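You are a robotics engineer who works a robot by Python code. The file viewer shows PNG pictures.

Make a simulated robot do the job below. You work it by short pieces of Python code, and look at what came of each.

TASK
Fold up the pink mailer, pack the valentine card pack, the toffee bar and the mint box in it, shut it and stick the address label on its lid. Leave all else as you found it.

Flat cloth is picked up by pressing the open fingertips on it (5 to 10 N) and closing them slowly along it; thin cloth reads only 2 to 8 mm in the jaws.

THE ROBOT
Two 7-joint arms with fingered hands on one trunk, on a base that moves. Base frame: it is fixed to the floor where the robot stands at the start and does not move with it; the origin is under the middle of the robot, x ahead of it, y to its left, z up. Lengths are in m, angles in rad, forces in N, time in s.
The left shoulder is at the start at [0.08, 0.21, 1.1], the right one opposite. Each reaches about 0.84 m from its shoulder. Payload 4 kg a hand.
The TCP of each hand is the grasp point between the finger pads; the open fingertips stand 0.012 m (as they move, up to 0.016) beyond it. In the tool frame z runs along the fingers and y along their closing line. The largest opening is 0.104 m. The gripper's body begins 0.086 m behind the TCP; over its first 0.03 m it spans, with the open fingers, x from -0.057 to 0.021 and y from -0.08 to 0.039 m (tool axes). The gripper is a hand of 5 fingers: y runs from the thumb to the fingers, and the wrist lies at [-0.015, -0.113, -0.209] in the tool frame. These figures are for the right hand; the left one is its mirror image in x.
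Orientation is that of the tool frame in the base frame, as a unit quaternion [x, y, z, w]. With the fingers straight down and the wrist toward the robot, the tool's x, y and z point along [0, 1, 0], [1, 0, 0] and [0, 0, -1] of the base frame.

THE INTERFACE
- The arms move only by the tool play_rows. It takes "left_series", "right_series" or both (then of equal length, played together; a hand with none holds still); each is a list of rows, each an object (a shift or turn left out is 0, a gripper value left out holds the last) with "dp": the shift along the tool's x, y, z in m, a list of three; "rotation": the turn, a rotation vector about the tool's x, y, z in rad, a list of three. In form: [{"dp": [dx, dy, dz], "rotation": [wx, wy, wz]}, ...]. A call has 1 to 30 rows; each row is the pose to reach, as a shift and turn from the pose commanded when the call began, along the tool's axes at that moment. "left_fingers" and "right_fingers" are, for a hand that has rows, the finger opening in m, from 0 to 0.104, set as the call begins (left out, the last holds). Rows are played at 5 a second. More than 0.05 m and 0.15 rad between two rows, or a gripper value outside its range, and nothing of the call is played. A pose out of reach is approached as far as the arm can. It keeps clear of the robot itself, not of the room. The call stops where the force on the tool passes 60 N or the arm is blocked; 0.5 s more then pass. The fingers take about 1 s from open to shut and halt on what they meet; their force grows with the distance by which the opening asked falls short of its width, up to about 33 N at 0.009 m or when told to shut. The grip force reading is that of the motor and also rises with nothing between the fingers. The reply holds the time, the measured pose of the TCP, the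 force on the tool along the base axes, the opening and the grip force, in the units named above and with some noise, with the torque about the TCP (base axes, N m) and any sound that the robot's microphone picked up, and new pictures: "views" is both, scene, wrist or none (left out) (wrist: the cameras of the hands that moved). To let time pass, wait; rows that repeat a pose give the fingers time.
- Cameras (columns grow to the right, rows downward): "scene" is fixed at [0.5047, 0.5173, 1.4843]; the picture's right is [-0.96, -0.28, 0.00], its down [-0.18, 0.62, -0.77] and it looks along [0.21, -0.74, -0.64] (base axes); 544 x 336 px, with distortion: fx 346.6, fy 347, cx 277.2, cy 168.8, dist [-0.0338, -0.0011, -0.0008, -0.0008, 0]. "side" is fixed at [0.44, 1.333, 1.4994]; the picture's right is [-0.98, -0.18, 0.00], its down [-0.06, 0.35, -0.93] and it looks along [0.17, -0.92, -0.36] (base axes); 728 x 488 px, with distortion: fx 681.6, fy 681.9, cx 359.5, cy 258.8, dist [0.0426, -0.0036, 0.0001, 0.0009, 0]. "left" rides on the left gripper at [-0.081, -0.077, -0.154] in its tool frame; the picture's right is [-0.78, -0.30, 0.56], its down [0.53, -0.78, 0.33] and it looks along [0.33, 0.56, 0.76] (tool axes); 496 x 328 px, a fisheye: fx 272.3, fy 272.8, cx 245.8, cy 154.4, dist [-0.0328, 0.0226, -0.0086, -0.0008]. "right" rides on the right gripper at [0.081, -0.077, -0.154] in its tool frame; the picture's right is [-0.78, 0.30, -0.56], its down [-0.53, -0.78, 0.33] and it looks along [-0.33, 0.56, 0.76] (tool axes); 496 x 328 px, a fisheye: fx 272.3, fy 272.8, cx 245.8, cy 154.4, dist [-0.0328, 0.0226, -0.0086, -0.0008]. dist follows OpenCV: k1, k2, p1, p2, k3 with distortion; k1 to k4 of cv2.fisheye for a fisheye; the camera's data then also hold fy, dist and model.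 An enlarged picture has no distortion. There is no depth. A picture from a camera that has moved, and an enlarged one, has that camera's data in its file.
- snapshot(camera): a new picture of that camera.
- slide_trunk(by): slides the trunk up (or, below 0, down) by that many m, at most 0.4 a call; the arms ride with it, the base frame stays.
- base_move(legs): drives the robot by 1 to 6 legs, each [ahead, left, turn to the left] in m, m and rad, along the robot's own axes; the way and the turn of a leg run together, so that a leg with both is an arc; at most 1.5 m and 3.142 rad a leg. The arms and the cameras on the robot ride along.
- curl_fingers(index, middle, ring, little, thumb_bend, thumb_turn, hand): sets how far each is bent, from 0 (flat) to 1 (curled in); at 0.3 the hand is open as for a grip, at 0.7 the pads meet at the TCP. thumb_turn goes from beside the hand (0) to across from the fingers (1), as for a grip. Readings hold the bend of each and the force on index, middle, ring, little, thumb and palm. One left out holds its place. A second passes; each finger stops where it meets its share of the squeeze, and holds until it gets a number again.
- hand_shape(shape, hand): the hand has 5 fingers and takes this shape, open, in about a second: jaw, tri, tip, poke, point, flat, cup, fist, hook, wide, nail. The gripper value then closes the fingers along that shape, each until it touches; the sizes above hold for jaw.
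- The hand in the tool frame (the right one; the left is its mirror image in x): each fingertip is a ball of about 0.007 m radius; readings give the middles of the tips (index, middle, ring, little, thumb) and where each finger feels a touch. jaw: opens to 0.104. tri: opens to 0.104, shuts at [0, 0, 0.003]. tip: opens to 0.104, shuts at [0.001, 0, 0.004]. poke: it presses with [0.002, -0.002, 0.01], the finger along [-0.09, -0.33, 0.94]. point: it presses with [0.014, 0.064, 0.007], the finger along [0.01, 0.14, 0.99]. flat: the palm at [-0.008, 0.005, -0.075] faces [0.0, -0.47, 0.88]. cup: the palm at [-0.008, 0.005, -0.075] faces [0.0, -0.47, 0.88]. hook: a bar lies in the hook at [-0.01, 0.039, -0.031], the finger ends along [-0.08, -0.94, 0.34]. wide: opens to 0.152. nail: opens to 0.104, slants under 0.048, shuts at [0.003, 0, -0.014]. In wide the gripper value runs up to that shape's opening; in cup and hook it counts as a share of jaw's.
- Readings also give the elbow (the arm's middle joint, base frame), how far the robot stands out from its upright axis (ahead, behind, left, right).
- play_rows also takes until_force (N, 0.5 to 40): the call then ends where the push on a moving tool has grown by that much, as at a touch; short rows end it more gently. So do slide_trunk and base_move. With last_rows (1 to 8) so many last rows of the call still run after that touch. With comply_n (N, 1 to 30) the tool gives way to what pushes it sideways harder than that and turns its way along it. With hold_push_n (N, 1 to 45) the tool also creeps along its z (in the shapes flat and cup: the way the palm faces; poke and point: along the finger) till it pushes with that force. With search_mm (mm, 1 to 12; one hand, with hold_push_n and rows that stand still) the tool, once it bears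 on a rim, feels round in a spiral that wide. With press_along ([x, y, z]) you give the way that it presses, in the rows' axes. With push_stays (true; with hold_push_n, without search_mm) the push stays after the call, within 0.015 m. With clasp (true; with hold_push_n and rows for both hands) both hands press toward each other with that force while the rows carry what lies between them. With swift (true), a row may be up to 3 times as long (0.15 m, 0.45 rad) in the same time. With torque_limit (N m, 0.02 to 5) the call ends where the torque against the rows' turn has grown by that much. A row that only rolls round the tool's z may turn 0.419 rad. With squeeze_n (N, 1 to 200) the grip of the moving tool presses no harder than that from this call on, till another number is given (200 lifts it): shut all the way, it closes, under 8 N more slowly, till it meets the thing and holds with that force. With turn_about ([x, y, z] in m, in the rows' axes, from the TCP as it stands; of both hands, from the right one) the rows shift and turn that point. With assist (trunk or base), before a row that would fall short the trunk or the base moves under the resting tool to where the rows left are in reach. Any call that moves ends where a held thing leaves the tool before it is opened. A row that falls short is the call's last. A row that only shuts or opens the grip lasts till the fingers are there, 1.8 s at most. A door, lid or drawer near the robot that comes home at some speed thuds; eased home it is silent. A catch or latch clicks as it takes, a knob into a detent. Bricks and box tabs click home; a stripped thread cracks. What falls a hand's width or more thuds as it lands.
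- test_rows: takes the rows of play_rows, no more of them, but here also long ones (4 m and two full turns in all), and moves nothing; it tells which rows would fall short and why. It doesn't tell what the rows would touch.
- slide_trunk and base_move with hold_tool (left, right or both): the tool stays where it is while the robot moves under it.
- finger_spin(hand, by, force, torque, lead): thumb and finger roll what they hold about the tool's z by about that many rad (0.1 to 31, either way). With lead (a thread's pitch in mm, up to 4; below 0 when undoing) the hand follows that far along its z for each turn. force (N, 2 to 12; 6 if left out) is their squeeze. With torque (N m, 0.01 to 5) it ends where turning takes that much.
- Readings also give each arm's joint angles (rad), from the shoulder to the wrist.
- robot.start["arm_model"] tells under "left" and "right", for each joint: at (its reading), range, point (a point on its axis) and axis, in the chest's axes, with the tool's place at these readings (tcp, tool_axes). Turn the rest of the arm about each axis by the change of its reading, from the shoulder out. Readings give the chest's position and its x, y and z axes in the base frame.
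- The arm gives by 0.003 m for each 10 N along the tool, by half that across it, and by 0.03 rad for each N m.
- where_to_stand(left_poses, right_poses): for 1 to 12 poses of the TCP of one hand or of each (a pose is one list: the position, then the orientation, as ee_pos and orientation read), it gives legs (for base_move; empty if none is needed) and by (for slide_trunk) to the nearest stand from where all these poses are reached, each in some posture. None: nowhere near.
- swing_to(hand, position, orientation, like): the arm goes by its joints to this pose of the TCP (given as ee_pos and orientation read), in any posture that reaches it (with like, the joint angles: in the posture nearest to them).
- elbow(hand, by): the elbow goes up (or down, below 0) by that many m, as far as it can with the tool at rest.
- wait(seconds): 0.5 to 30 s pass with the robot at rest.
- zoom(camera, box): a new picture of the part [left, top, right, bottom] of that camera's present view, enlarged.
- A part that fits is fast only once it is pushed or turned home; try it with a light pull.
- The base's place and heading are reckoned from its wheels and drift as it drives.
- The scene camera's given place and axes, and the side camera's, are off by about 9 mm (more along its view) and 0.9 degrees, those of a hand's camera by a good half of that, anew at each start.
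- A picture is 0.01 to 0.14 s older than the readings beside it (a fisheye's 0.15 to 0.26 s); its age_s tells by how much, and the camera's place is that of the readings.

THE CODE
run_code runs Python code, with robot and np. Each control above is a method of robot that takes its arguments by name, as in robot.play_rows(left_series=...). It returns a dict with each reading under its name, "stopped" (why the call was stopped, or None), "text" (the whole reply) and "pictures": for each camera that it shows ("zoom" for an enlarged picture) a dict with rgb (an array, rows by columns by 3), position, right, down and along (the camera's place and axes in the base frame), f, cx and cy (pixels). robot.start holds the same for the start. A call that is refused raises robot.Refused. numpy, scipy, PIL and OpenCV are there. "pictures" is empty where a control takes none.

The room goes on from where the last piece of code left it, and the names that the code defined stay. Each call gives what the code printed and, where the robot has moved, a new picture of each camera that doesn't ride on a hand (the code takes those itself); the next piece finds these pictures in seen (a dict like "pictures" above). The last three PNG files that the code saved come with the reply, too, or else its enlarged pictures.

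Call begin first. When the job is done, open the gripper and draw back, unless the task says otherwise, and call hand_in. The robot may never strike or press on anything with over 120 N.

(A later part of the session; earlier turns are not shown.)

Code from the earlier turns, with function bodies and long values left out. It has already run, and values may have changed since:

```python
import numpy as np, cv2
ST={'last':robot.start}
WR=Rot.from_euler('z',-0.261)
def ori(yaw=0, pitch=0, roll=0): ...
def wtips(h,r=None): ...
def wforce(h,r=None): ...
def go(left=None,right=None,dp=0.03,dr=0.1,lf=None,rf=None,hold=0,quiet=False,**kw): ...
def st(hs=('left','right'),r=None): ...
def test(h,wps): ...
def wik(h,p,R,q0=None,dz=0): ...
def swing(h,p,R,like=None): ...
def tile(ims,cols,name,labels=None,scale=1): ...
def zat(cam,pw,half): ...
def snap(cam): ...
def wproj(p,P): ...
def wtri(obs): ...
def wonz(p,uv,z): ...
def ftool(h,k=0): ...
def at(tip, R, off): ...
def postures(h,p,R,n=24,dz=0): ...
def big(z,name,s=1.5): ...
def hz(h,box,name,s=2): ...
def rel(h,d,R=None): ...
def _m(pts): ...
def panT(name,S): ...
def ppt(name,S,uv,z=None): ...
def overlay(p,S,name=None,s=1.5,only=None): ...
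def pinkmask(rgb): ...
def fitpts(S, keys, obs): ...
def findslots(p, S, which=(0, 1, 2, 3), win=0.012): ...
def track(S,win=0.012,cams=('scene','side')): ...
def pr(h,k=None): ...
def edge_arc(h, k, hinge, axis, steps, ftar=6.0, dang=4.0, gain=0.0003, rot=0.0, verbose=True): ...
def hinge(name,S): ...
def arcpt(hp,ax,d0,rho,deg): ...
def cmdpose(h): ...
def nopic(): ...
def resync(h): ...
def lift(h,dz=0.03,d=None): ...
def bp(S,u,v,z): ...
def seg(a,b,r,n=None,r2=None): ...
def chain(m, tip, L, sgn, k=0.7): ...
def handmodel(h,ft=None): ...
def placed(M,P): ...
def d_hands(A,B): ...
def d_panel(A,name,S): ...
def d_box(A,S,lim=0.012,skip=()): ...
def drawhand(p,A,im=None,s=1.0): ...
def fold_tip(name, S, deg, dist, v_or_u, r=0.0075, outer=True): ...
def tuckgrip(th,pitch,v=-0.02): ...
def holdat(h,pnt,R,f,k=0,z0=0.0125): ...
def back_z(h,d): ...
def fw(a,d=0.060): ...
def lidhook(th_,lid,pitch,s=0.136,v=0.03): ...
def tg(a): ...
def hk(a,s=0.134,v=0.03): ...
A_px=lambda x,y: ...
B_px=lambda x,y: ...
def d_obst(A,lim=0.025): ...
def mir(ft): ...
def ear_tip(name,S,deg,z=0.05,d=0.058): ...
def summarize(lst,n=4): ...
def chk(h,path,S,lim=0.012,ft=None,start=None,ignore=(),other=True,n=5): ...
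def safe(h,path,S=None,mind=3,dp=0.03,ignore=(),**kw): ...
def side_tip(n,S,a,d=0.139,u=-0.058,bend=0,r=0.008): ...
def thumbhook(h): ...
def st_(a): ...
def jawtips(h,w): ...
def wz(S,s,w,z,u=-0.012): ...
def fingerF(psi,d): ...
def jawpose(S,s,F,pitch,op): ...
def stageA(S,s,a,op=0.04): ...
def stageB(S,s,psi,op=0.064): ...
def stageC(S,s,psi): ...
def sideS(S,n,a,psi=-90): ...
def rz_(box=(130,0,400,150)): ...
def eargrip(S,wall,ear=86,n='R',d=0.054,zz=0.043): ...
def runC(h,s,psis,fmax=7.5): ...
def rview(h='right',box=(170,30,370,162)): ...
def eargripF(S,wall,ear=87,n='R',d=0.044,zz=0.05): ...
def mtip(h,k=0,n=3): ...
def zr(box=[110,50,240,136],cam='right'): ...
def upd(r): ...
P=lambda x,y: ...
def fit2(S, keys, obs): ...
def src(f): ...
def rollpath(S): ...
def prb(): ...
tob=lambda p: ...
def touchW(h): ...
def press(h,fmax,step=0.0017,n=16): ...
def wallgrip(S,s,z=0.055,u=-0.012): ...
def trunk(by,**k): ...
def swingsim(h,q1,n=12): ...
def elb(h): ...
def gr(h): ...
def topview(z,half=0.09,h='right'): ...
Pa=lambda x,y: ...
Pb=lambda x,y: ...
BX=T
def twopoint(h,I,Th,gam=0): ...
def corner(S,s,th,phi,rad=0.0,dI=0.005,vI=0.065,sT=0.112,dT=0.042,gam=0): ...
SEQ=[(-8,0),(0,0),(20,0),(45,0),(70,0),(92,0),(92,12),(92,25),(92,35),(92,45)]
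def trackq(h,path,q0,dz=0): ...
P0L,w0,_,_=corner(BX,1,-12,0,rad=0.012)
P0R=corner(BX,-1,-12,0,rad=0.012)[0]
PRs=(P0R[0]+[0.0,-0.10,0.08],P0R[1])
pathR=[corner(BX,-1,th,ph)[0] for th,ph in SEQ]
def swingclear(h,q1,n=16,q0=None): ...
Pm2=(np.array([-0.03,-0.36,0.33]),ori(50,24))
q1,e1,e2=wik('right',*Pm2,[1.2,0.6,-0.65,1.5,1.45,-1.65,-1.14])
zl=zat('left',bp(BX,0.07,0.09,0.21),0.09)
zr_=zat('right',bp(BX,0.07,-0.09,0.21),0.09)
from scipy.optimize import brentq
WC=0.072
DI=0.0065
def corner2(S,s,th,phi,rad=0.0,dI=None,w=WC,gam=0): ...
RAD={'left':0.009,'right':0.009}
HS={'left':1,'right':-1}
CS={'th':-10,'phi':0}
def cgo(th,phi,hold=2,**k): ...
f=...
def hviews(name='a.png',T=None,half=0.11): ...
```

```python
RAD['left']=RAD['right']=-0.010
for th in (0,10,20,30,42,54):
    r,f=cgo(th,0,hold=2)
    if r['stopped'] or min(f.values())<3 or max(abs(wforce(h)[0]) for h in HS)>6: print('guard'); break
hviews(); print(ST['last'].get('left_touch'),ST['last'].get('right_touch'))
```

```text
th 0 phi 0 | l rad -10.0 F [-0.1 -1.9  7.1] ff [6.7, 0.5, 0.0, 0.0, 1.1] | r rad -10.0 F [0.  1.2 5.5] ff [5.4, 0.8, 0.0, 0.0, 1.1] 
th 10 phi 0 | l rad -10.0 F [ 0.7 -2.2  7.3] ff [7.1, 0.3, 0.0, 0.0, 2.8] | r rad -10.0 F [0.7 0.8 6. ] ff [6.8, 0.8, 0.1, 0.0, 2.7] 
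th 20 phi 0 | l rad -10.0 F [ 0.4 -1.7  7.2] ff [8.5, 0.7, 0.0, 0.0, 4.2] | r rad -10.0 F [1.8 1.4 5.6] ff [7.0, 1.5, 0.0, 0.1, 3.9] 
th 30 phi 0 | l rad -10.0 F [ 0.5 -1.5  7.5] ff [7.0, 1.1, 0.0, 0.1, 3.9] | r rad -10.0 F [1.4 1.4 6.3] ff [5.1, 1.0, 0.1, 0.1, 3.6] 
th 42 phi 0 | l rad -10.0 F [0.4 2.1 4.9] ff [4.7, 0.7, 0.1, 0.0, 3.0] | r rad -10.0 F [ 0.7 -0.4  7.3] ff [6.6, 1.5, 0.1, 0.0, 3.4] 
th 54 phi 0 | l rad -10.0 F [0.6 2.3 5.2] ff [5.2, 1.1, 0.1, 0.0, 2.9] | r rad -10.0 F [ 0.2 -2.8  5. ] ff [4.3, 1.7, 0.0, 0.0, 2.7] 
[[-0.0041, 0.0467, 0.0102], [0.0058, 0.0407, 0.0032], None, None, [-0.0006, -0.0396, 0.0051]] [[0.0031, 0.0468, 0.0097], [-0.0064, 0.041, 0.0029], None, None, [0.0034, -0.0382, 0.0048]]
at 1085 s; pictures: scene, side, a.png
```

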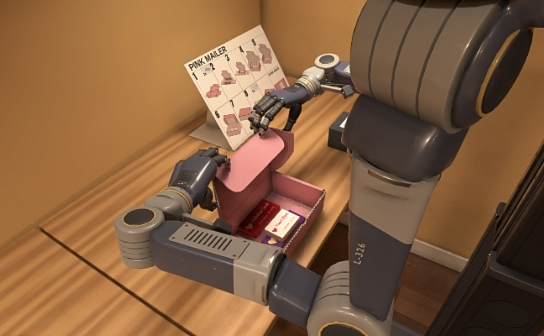

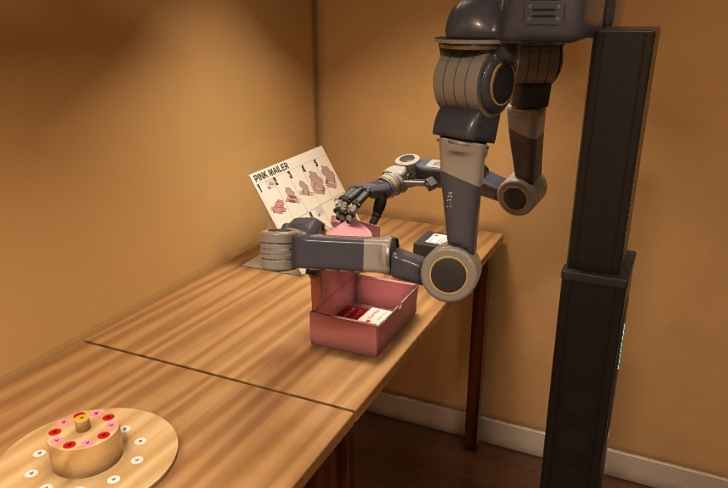

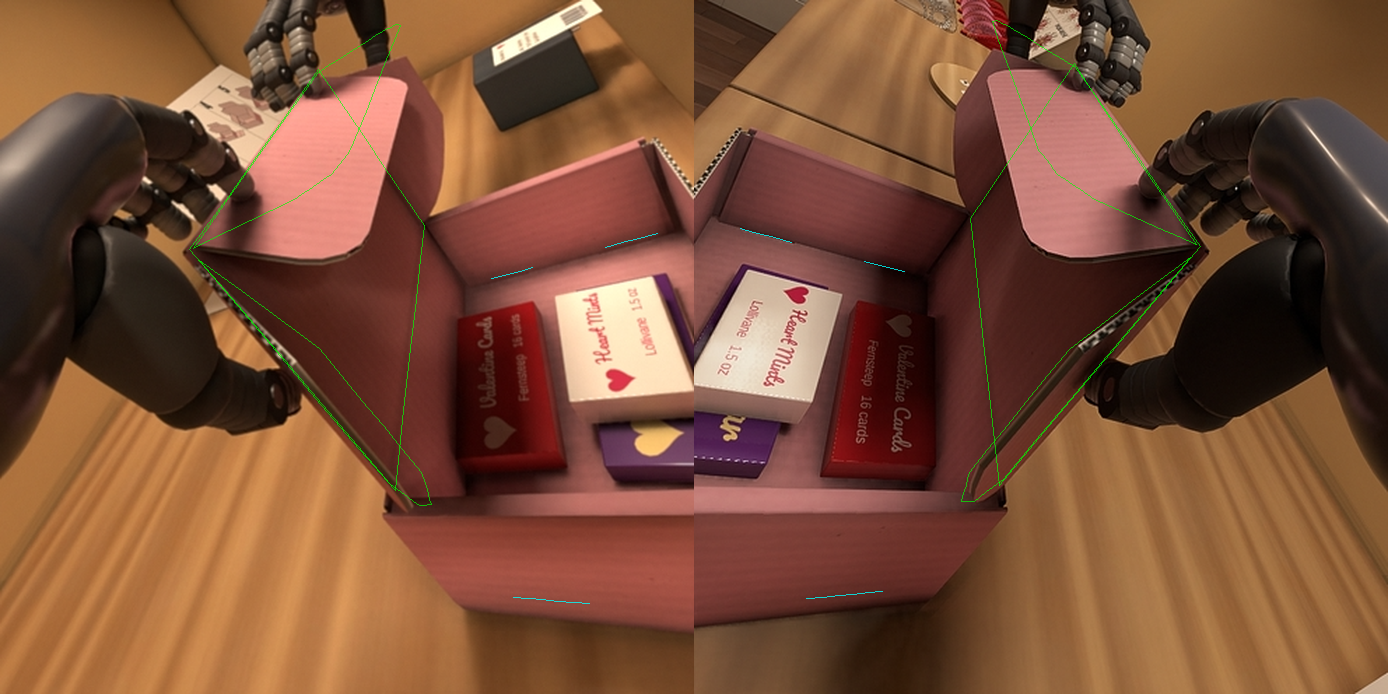

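```python
for th,rd in ((64,-0.009),(74,-0.008),(84,-0.007),(92,-0.006)):
    RAD['left']=RAD['right']=rd
    r,f=cgo(th,0,hold=2)
    if r['stopped'] or max(abs(wforce(h)[0]) for h in HS)>6: print('guard'); break
hviews(); print(ST['last'].get('left_touch'),ST['last'].get('right_touch'))
for h in HS: print(h,tob(wtips(h)[0]).round(4),tob(wtips(h)[1]).round(4),tob(wtips(h)[4]).round(4))
```

```text
th 64 phi 0 | l rad -9.0 F [0.2 2.2 3.9] ff [3.8, 0.7, 0.0, 0.0, 3.4] | r rad -9.0 F [ 0.4 -2.4  4.6] ff [5.5, 1.9, 0.0, 0.0, 3.5] 
th 74 phi 0 | l rad -8.0 F [1.  0.7 4.8] ff [4.8, 1.1, 0.0, 0.0, 2.8] | r rad -8.0 F [-0.1  0.2  4.1] ff [5.3, 2.6, 0.0, 0.0, 2.5] 
th 84 phi 0 | l rad -7.0 F [0.5 1.6 5.1] ff [5.8, 1.8, 0.1, 0.1, 2.8] | r rad -7.0 F [ 0.5 -1.   4.1] ff [4.1, 1.8, 0.0, 0.0, 2.4] 
th 92 phi 0 | l rad -6.0 F [0.3 0.8 3.1] ff [3.8, 1.4, 0.0, 0.0, 2.5] | r rad -6.0 F [-0.3 -0.4  2.9] ff [4.3, 2.0, 0.0, 0.0, 2.2] 
[[-0.0046, 0.0394, 0.009], [0.0068, 0.0376, 0.0042], None, None, [-0.0011, -0.0393, 0.0055]] [[0.0047, 0.0406, 0.008], [-0.0066, 0.0379, 0.004], None, None, [0.0008, -0.0389, 0.0069]]
left [0.068  0.0657 0.2265] [0.0836 0.0777 0.2256] [0.0374 0.1148 0.1649]
right [ 0.0694 -0.0658  0.228 ] [ 0.0834 -0.0766  0.227 ] [ 0.0378 -0.1142  0.1657]
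at 1090 s; pictures: scene, side, a.png
```

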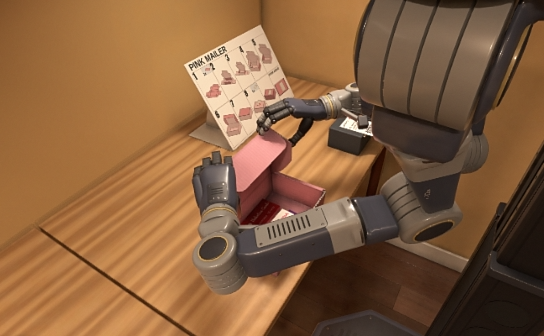

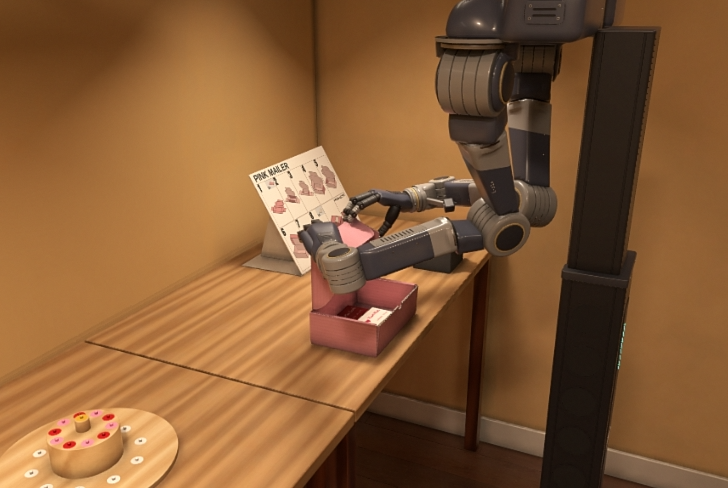

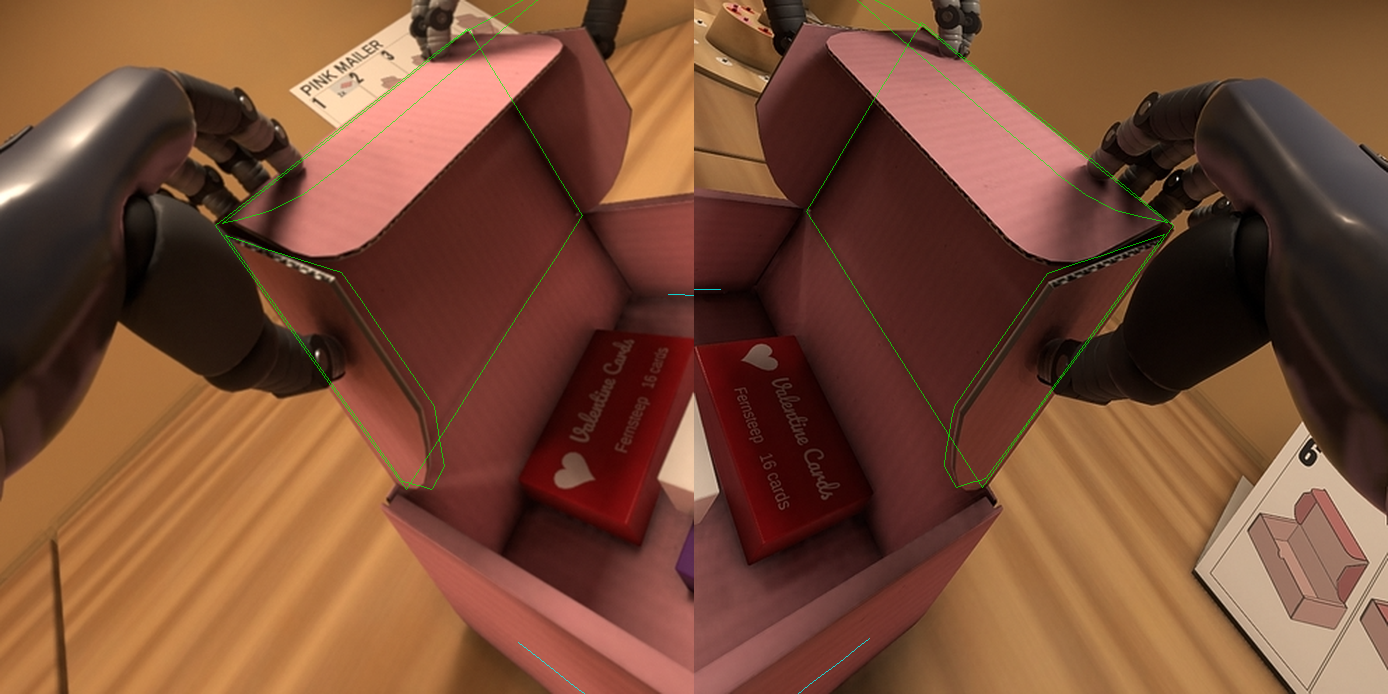

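```python
r,f=cgo(94,0)
for ph in (5,10,15,20,25):
    tgt=np.interp(ph,[0,25,45],[3.5,3,1.5])
    for h in HS: RAD[h]+=np.clip((f[h]-tgt)*0.0005,-0.001,0.002)
    r,f=cgo(94,ph,hold=2)
    if r['stopped'] or max(abs(wforce(h)[0]) for h in HS)>4 or max(f.values())>8: print('guard'); break
hviews(); print(ST['last'].get('left_touch'),ST['last'].get('right_touch'))
```

```text
th 94 phi 0 | l rad -6.0 F [0.7 0.6 3.2] ff [3.6, 2.0, 0.0, 0.0, 1.7] | r rad -6.0 F [ 0.2 -0.5  4. ] ff [4.9, 2.3, 0.0, 0.0, 2.0] 
th 94 phi 5 | l rad -6.1 F [-0.1  1.   3.9] ff [3.5, 1.6, 0.1, 0.0, 1.8] | r rad -5.7 F [ 0.8 -0.6  3.4] ff [2.8, 2.0, 0.1, 0.0, 1.9] 
th 94 phi 10 | l rad -5.8 F [0.3 1.3 3.8] ff [3.4, 1.3, 0.0, 0.0, 1.6] | r rad -5.7 F [ 0.7 -1.   3.2] ff [3.1, 1.9, 0.0, 0.0, 1.5] 
th 94 phi 15 | l rad -5.6 F [-0.7  1.6  4. ] ff [3.6, 0.9, 0.1, 0.0, 1.3] | r rad -5.8 F [ 0.8 -1.4  3.6] ff [2.5, 1.6, 0.0, 0.1, 1.6] 
th 94 phi 20 | l rad -5.1 F [-0.7  1.8  4.1] ff [3.1, 0.9, 0.0, 0.0, 1.5] | r rad -5.7 F [-0.4 -2.5  3.3] ff [3.3, 1.2, 0.0, 0.0, 1.4] 
th 94 phi 25 | l rad -4.6 F [-0.4  2.2  3.5] ff [3.1, 0.8, 0.0, 0.0, 1.1] | r rad -5.6 F [-0.4 -2.5  3.6] ff [3.4, 1.4, 0.0, 0.0, 1.4] 
[[-0.0036, 0.0405, 0.007], [0.0063, 0.0383, 0.0039], None, None, [0.0005, -0.0399, 0.0076]] [[0.0018, 0.0427, 0.0069], [-0.0063, 0.0376, 0.004], None, None, [-0.0009, -0.0386, 0.0083]]
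at 1098 s; pictures: scene, side, a.png
```

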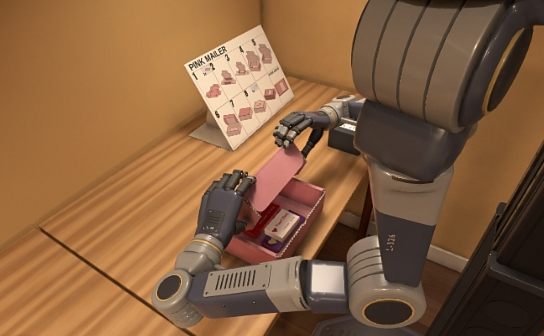

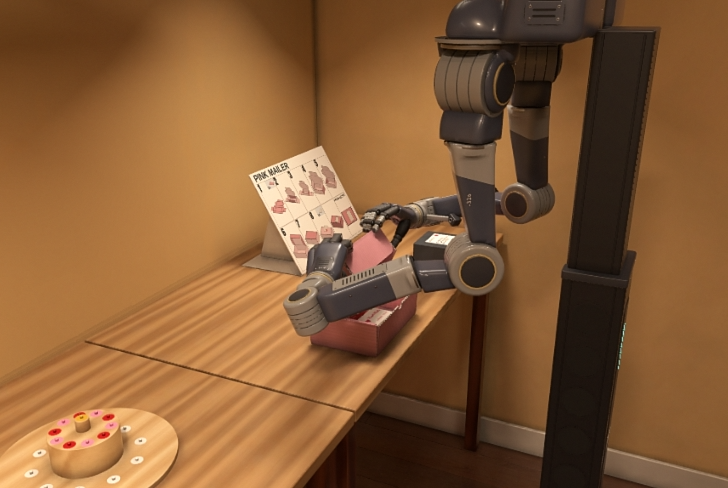

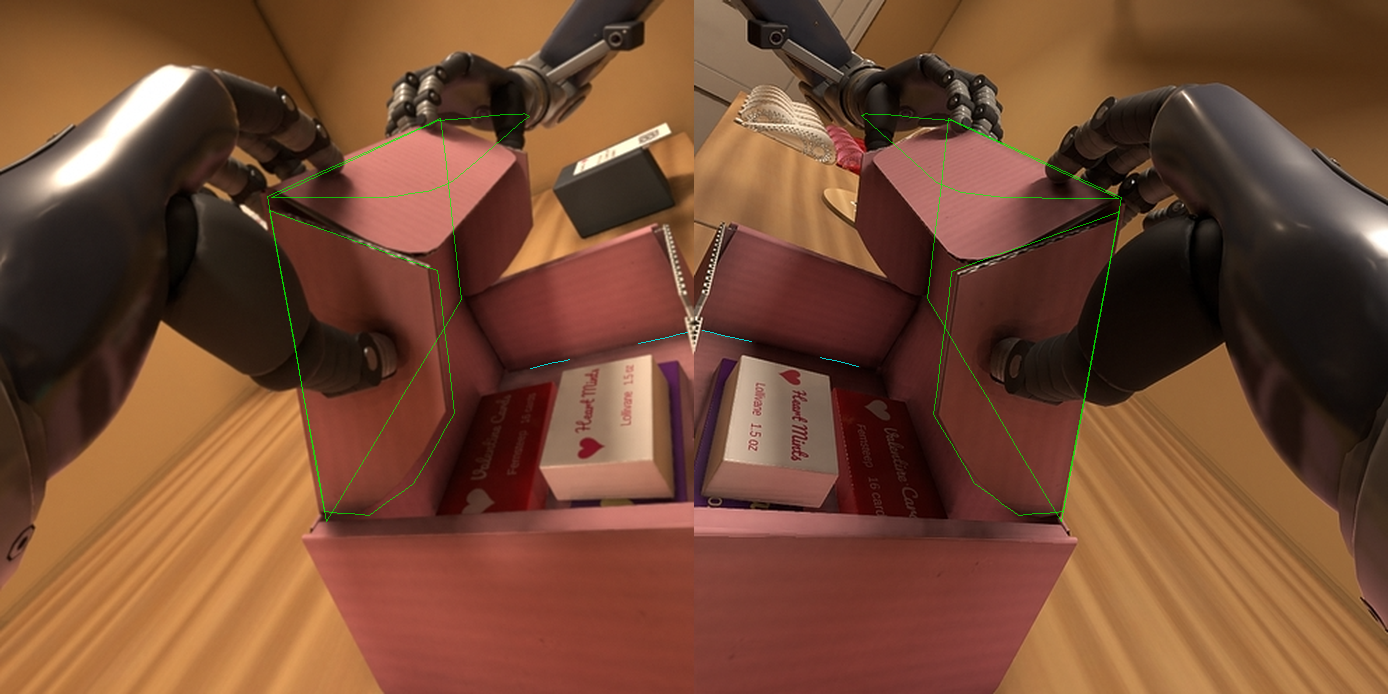

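```python
for ph in (30,35,40,45):
    P_=corner2(BX,-1,92,ph,-0.003,gam=0)[0]; A=placed(handmodel('right'),P_); print(ph,d_obst(A,0.08),(P_[0]+P_[1].apply([-0.015,-0.113,-0.209])).round(3))
for ph in (30,35,40,45):
    tgt=np.interp(ph,[0,25,45],[3.5,3,1.5])
    for h in HS: RAD[h]+=np.clip((f[h]-tgt)*0.0006,-0.001,0.002)
    r,f=cgo(92,ph,hold=2)
    if r['stopped'] or max(abs(wforce(h)[0]) for h in HS)>4 or max(f.values())>8: print('guard'); break
hviews(); print(ST['last'].get('left_touch'),ST['last'].get('right_touch')); print(elb('right'))
```

```text
30 [(76, 'wrist', 'disp')] [-0.08  -0.334  0.185]
35 [(73, 'wrist', 'disp')] [-0.055 -0.33   0.178]
40 [(72, 'wrist', 'disp')] [-0.032 -0.322  0.174]
45 [(77, 'wrist', 'disp')] [-0.012 -0.312  0.172]
th 92 phi 30 | l rad -4.1 F [-0.3  2.3  2.8] ff [2.4, 1.2, 0.0, 0.1, 1.2] | r rad -5.1 F [-0.6 -2.3  3.1] ff [2.9, 1.5, 0.1, 0.0, 1.3] 
th 92 phi 35 | l rad -3.9 F [-1.1  2.9  3.2] ff [3.4, 1.9, 0.0, 0.0, 1.5] | r rad -4.6 F [-0.3 -3.4  2.8] ff [3.9, 2.8, 0.1, 0.0, 1.4] 
th 92 phi 40 | l rad -3.1 F [-1.   2.9  2.6] ff [3.8, 2.9, 0.0, 0.1, 1.6] | r rad -4.2 F [-1.2 -3.2  2.9] ff [5.0, 4.7, 0.0, 0.0, 1.2] 
th 92 phi 45 | l rad -2.4 F [-1.2  2.7  2.1] ff [5.0, 4.9, 0.1, 0.1, 1.1] | r rad -3.3 F [-0.3 -4.4  2.8] ff [5.7, 6.8, 0.0, 0.0, 1.1] 
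[[-0.0043, 0.0378, 0.0039], [0.0084, 0.0407, 0.0106], None, None, [0.0032, -0.0412, 0.0082]] [[0.0042, 0.039, 0.0027], [-0.0085, 0.0414, 0.0115], None, None, [-0.0032, -0.0402, 0.0081]]
[-0.287 -0.319  0.31 ]
at 1103 s; pictures: scene, side, a.png
```

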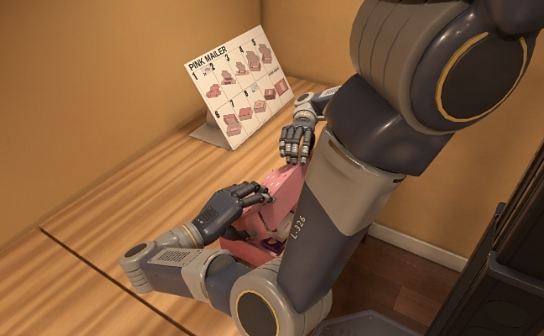

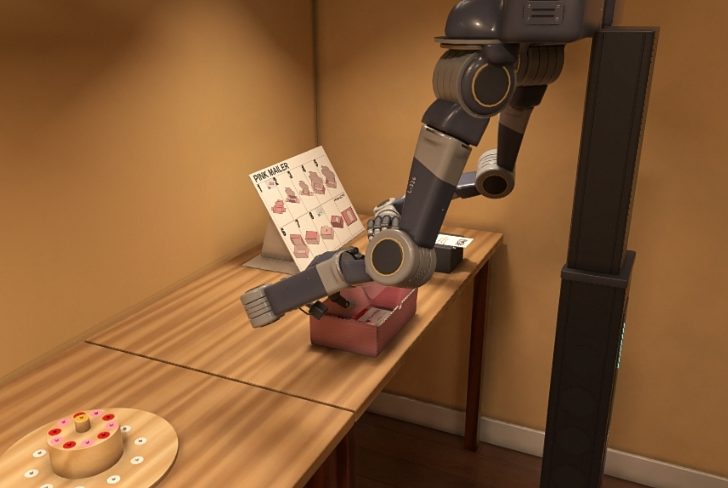

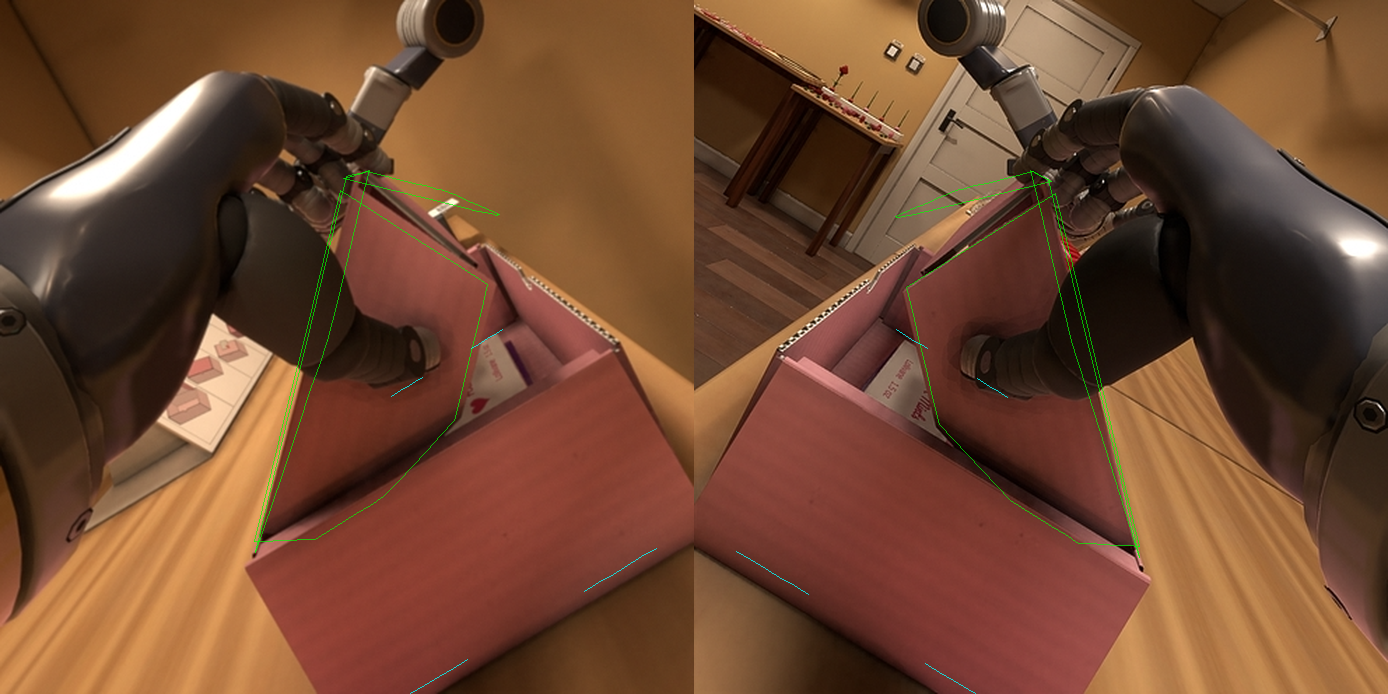

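```python
er=corner2(BX,1,92,45)[4]; en=np.cross([0,1,0],er)*-1; print(er,en)   # en: outward normal of the lid
if en[2]<0: en=-en
go(right=[rel('right',er*0.006+[0,-0.004,0]),rel('right',er*0.016+en*0.004+[0,-0.012,0])],dp=0.003,hold=1); gr('right'); gr('left')
go(right=[rel('right',[0,-0.03,0.03])],dp=0.01)
go(left=[rel('left',er*0.005+[0,0.005,0])],dp=0.002,hold=2); gr('left')
go(left=[rel('left',er*0.002+en*0.008+[0,0.003,0])],dp=0.002,hold=2); gr('left')
CS['phi']=42; hviews()
```

```text
[-0.7045 -0.0076  0.7097] [-0.7097  0.     -0.7045]
w 0.0711 gf 0.0 ff [0.1, 0.0, 0.0, 0.2, 0.0, 0.0] F [-0.   0.5  0.3] tipz [0.1932 0.1924 0.1942 0.2015 0.123 ] touch None
w 0.0699 gf 0.7 ff [4.4, 3.9, 0.0, 0.0, 1.0, 0.0] F [-0.4  1.5  2.8] tipz [0.1775 0.1792 0.1741 0.1814 0.1083] touch [[-0.0038, 0.0389, 0.0036], [0.0087, 0.0415, 0.0118], None, None, [0.0031, -0.0407, 0.0085]]
w 0.0709 gf 0.0 ff [0.0, 0.8, 0.0, 0.0, 0.0, 0.0] F [0.7 0.6 0.6] tipz [0.1817 0.1809 0.1827 0.1922 0.1114] touch [None, [0.0069, 0.0445, 0.0116], None, None, None]
w 0.0723 gf 0.1 ff [0.0, 0.3, 0.0, 0.1, 0.1, 0.0] F [-0.6 -0.2 -0.6] tipz [0.1891 0.1884 0.1892 0.1987 0.1179] touch None
at 1110 s; pictures: scene, side, a.png
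```

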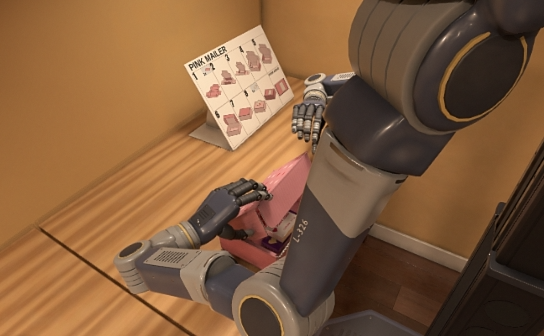

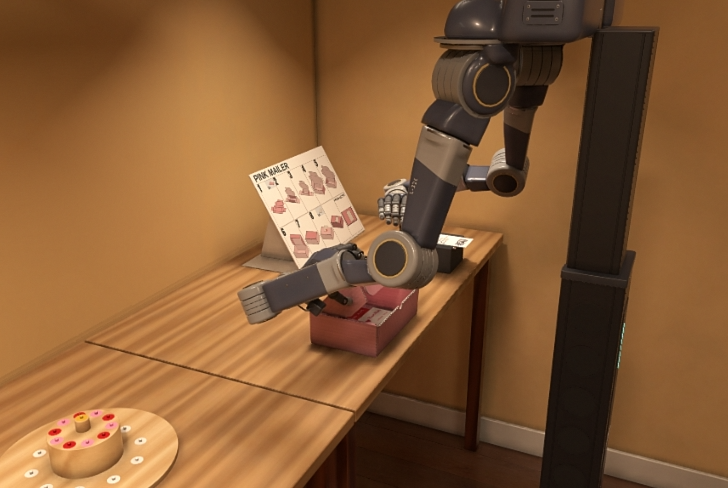

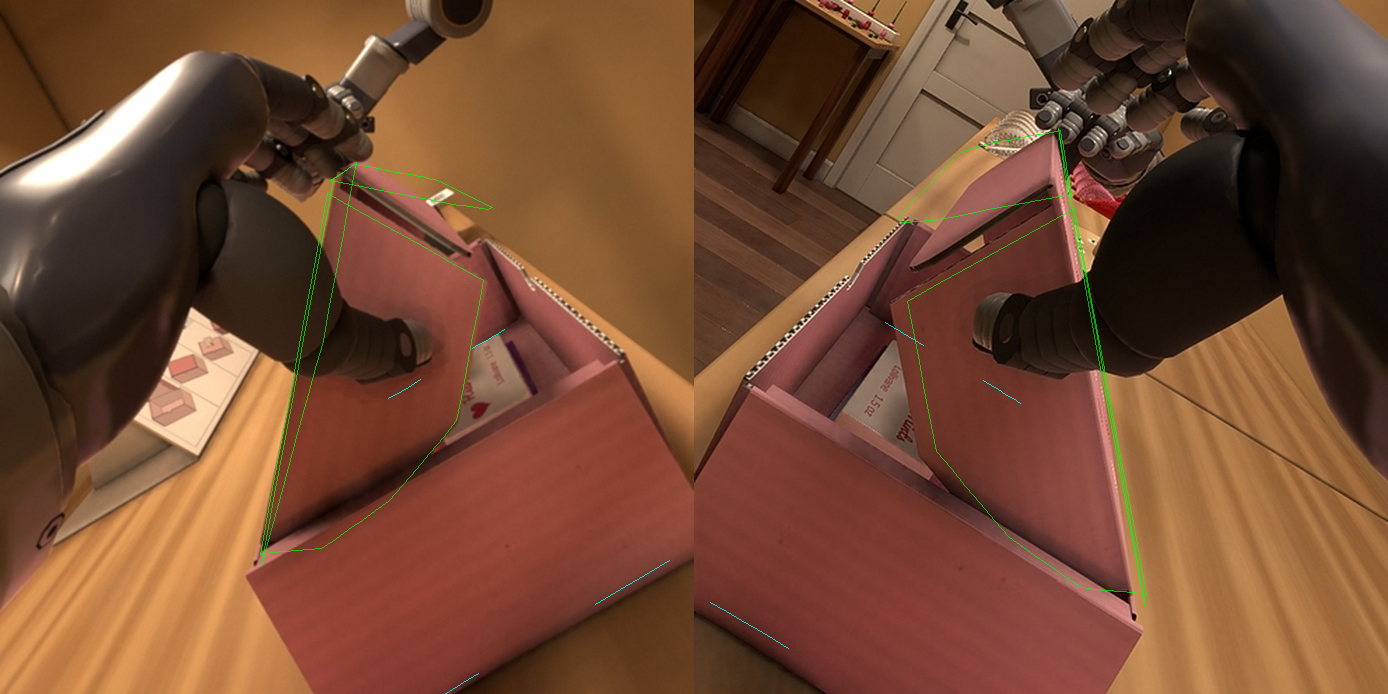

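```python
for k in range(3):
    go(left=[rel('left',en*0.008+[0,0.002,0])],dp=0.003,hold=3); gr('left')
    if ST['last']['left_finger forces'][1]<0.15 and ST['last']['left_finger forces'][0]<0.15 and k>0: break
upd(robot.wait(seconds=3))
zr_=zat('right',bp(BX,0.0,-0.1,0.13),0.11); T=dict(BX,lid=BX['lid']+38,dustL=87,dustR=87,tuck=103); overlay(zr_,T,'a.png',2.2,only=['lid','tuck','dustR','outR','front'])
```

```text
w 0.0723 gf 0.0 ff [0.1, 0.2, 0.0, 0.0, 0.1, 0.0] F [ 0.2 -0.3  1. ] tipz [0.1952 0.1945 0.1953 0.2048 0.124 ] touch None
w 0.0723 gf 0.1 ff [0.0, 0.0, 0.0, 0.1, 0.0, 0.1] F [-0.8  0.8 -0.7] tipz [0.2023 0.2016 0.2024 0.212  0.1311] touch None
at 1115 s; pictures: scene, side, a.png
```

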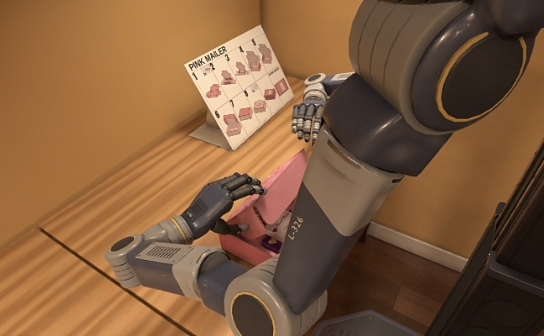

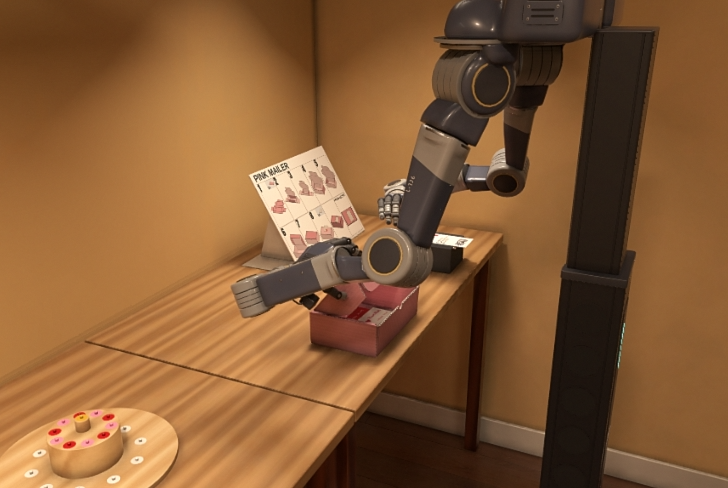

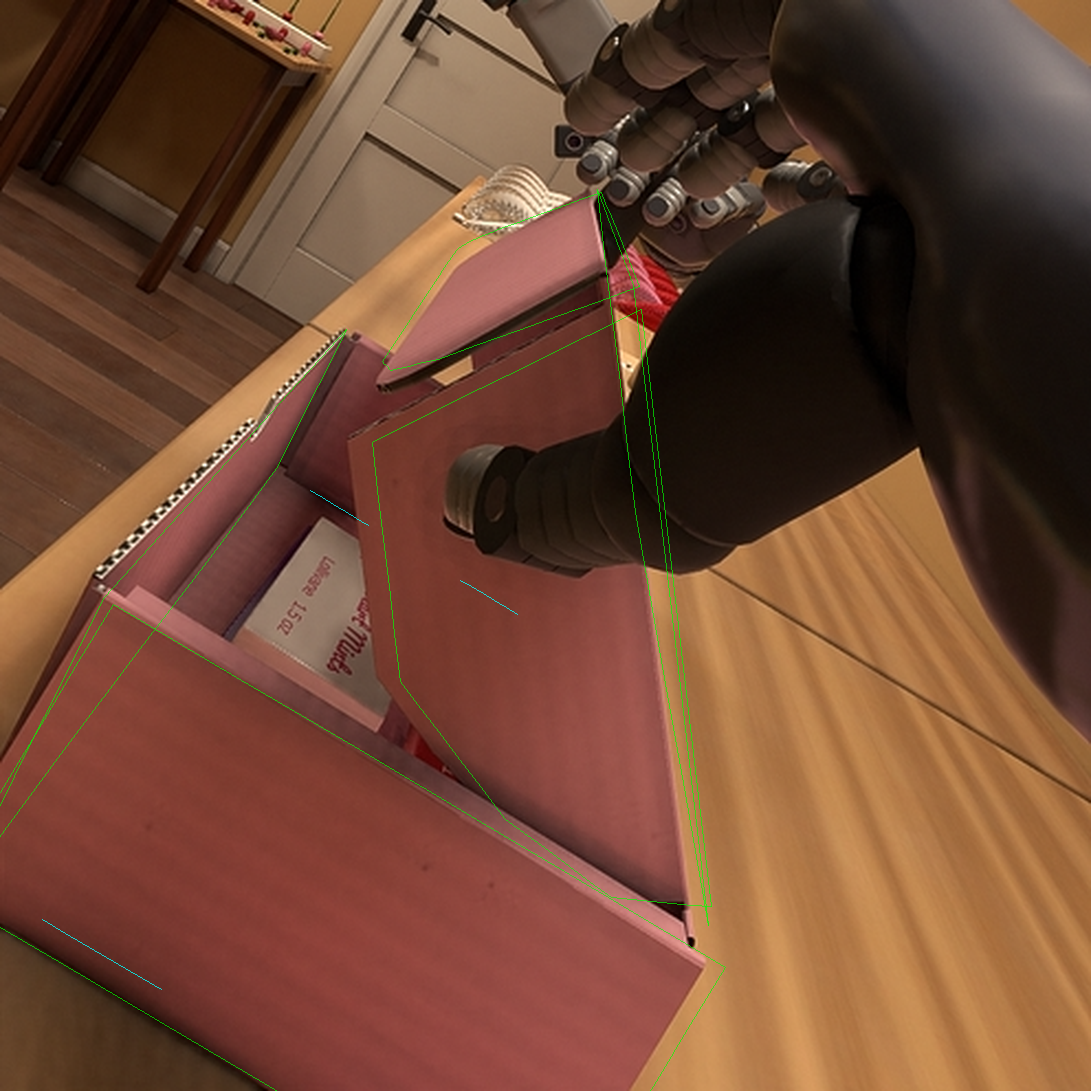

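```python
b=zat('side',bp(BX,0,0,0.06),0.17); overlay(b,dict(BX,lid=BX['lid']+39,dustL=87,dustR=87,tuck=103),'a.png',1.6,only=['base','front','outL','outR','dustL'])
```

```text
at 1115 s; pictures: a.png
```

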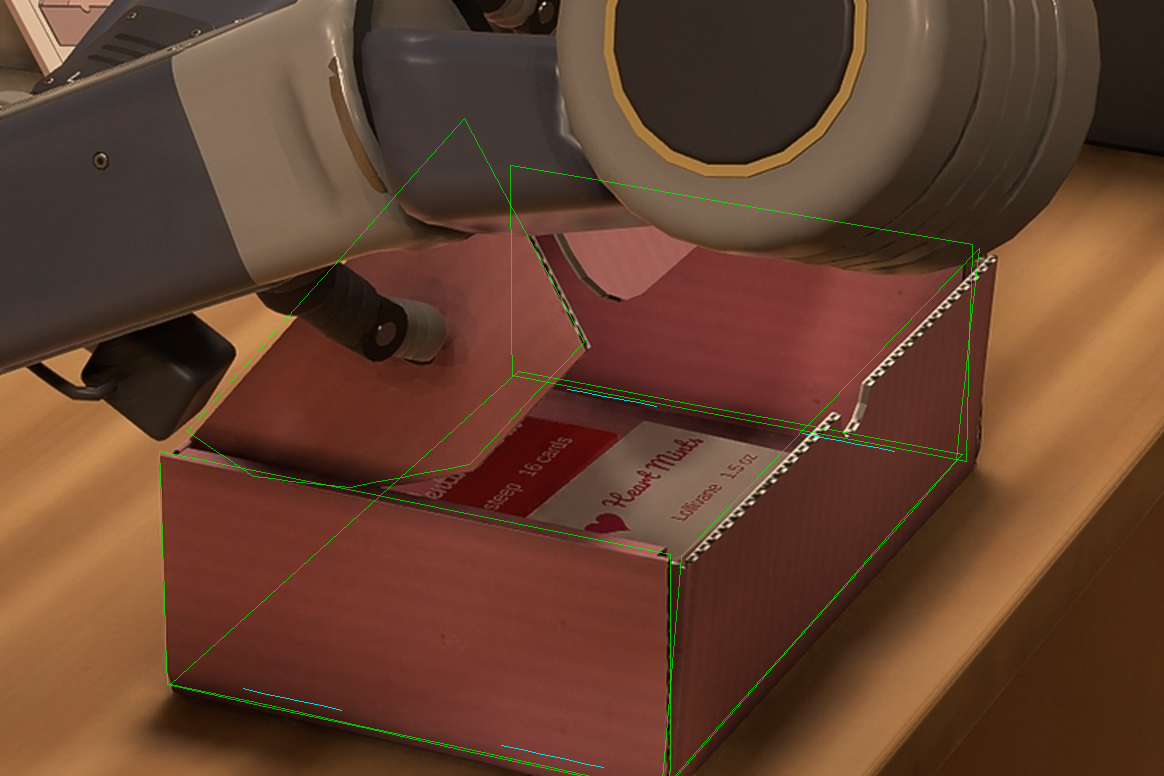

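```python
import inspect
import glob,re
txt=''.join(open(f).read()+'\n' for f in sorted(glob.glob('lib*.py')))
def src(n):
    m=list(re.finditer(r'^def '+n+r'\(.*?(?=^\S)',txt+'\nEND',re.S|re.M))
    print(m[-1].group(0) if m else n+' ?')
for n in ['ori','go','st','test','shape','curl','zat','snap','tile','ppt','panT','overlay','chk','wtips','wforce','handmodel','placed','jawtips','d_hands','d_box','wtri','wonz','topview','trunk','elb','swing','swingclear','postures','trackq','ftool']:
    src(n)
```

```text
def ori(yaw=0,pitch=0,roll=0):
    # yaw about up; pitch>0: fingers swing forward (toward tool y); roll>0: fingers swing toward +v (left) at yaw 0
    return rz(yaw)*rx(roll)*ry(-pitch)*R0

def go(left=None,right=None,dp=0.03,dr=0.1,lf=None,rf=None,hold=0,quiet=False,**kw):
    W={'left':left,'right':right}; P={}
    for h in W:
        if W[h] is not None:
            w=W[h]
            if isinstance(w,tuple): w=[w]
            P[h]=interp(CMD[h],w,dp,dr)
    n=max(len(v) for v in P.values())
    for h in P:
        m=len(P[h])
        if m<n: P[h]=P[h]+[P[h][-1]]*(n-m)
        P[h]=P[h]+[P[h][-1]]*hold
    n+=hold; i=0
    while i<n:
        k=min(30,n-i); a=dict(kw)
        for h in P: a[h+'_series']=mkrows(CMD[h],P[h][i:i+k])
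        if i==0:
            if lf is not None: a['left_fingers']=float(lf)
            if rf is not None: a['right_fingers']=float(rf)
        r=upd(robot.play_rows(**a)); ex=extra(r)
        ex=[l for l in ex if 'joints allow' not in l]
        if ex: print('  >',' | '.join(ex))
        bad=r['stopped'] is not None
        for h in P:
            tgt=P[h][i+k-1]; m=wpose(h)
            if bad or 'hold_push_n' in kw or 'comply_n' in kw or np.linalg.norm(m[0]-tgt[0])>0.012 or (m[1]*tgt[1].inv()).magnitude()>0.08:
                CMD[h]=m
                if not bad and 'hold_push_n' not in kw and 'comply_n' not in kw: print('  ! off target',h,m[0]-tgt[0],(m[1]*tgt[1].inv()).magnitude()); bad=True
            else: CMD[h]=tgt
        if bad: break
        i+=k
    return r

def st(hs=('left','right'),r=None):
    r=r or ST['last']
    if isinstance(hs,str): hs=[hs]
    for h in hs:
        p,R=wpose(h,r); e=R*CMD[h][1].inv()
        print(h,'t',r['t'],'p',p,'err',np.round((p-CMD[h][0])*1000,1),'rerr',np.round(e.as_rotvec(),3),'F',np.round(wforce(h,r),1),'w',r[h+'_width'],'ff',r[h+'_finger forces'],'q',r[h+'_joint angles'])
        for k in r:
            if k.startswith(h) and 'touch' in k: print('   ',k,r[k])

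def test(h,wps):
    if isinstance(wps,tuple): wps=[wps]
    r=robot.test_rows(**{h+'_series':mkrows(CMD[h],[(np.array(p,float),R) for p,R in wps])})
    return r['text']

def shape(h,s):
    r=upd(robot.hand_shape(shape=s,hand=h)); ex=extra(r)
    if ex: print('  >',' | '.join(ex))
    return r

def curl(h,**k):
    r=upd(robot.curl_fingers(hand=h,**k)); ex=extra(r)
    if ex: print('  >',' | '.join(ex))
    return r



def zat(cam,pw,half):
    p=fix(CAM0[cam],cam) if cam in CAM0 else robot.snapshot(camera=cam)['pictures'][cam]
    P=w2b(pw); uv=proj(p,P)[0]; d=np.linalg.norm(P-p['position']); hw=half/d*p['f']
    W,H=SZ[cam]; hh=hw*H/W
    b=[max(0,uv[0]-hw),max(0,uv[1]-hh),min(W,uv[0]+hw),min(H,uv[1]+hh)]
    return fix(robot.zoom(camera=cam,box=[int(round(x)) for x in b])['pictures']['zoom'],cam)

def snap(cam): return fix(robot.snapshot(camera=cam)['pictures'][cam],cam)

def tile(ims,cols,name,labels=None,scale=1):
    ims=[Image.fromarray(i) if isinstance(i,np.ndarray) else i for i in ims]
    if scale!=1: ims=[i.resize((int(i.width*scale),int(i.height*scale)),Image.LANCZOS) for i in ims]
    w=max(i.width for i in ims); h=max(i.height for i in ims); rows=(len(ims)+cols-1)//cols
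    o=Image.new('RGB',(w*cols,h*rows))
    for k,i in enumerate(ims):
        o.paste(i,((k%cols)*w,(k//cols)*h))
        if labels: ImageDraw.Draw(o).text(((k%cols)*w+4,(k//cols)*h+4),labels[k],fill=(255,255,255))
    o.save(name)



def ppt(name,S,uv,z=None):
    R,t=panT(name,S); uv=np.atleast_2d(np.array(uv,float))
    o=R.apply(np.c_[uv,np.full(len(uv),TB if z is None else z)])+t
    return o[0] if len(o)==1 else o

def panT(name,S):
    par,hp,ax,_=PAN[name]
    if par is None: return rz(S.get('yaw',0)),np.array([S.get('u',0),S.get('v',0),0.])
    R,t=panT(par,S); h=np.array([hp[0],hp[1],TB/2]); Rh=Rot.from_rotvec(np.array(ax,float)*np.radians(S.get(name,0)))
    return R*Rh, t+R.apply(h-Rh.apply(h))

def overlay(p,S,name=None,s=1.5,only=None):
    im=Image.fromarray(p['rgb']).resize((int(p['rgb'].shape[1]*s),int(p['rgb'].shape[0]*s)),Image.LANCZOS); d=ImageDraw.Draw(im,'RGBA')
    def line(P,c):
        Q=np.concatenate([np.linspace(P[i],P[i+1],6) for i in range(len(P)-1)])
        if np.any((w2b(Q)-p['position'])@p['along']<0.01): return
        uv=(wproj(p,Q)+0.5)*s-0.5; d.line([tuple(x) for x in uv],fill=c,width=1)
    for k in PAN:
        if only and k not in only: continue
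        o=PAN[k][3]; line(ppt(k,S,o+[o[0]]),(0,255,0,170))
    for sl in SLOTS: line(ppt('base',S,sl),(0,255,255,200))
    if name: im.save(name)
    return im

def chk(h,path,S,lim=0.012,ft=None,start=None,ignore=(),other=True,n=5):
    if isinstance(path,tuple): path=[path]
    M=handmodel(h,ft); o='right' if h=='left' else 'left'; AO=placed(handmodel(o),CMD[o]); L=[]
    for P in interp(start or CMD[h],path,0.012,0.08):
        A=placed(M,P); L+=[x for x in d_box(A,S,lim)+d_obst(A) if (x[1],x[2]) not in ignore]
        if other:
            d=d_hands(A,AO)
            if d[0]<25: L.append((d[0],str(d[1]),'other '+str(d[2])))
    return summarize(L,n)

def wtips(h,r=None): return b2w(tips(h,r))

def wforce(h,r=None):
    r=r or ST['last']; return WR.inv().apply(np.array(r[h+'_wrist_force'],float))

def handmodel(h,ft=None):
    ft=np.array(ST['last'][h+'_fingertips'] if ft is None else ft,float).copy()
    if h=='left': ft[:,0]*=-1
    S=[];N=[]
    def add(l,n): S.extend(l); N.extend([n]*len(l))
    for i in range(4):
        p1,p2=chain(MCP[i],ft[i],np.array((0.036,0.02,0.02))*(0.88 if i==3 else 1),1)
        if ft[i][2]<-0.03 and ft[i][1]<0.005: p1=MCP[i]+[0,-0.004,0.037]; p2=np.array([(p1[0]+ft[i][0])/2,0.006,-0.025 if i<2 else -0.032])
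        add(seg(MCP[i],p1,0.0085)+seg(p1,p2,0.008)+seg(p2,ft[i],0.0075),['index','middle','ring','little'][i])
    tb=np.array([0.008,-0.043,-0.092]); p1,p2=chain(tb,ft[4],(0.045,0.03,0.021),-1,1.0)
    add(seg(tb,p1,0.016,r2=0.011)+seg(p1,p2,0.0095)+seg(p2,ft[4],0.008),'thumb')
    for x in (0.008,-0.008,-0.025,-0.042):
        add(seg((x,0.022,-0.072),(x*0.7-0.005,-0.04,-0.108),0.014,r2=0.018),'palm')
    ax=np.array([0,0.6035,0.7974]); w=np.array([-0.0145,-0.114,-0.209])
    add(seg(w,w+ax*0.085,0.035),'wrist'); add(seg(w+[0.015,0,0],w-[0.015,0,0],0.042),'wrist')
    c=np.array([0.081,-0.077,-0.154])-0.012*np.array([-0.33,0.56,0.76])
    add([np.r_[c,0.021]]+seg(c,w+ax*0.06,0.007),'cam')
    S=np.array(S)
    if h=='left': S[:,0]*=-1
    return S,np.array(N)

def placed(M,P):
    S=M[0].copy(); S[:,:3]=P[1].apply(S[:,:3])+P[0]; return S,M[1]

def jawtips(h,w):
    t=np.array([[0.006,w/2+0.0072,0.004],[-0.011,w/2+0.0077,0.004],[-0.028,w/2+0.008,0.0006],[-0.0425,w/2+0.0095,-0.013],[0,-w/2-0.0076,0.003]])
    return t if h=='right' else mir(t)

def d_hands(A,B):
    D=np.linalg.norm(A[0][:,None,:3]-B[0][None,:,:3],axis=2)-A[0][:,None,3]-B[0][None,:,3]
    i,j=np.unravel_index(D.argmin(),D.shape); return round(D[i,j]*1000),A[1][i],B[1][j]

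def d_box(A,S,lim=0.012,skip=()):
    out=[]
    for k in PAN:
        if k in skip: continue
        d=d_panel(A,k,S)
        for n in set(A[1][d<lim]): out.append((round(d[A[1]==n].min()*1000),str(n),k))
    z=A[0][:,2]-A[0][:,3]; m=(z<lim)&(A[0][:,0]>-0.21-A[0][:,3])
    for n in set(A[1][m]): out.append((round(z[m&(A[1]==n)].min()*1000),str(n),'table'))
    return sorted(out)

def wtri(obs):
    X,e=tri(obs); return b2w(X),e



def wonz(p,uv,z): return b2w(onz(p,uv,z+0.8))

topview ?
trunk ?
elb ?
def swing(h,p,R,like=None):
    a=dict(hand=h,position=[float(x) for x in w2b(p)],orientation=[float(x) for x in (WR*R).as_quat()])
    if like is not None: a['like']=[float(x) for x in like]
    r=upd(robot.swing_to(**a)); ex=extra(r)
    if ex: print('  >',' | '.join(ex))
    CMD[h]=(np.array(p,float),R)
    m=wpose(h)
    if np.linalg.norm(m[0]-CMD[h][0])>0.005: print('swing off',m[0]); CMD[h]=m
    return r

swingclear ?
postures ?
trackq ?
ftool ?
at 1115 s; pictures: none, as the robot has not moved
```

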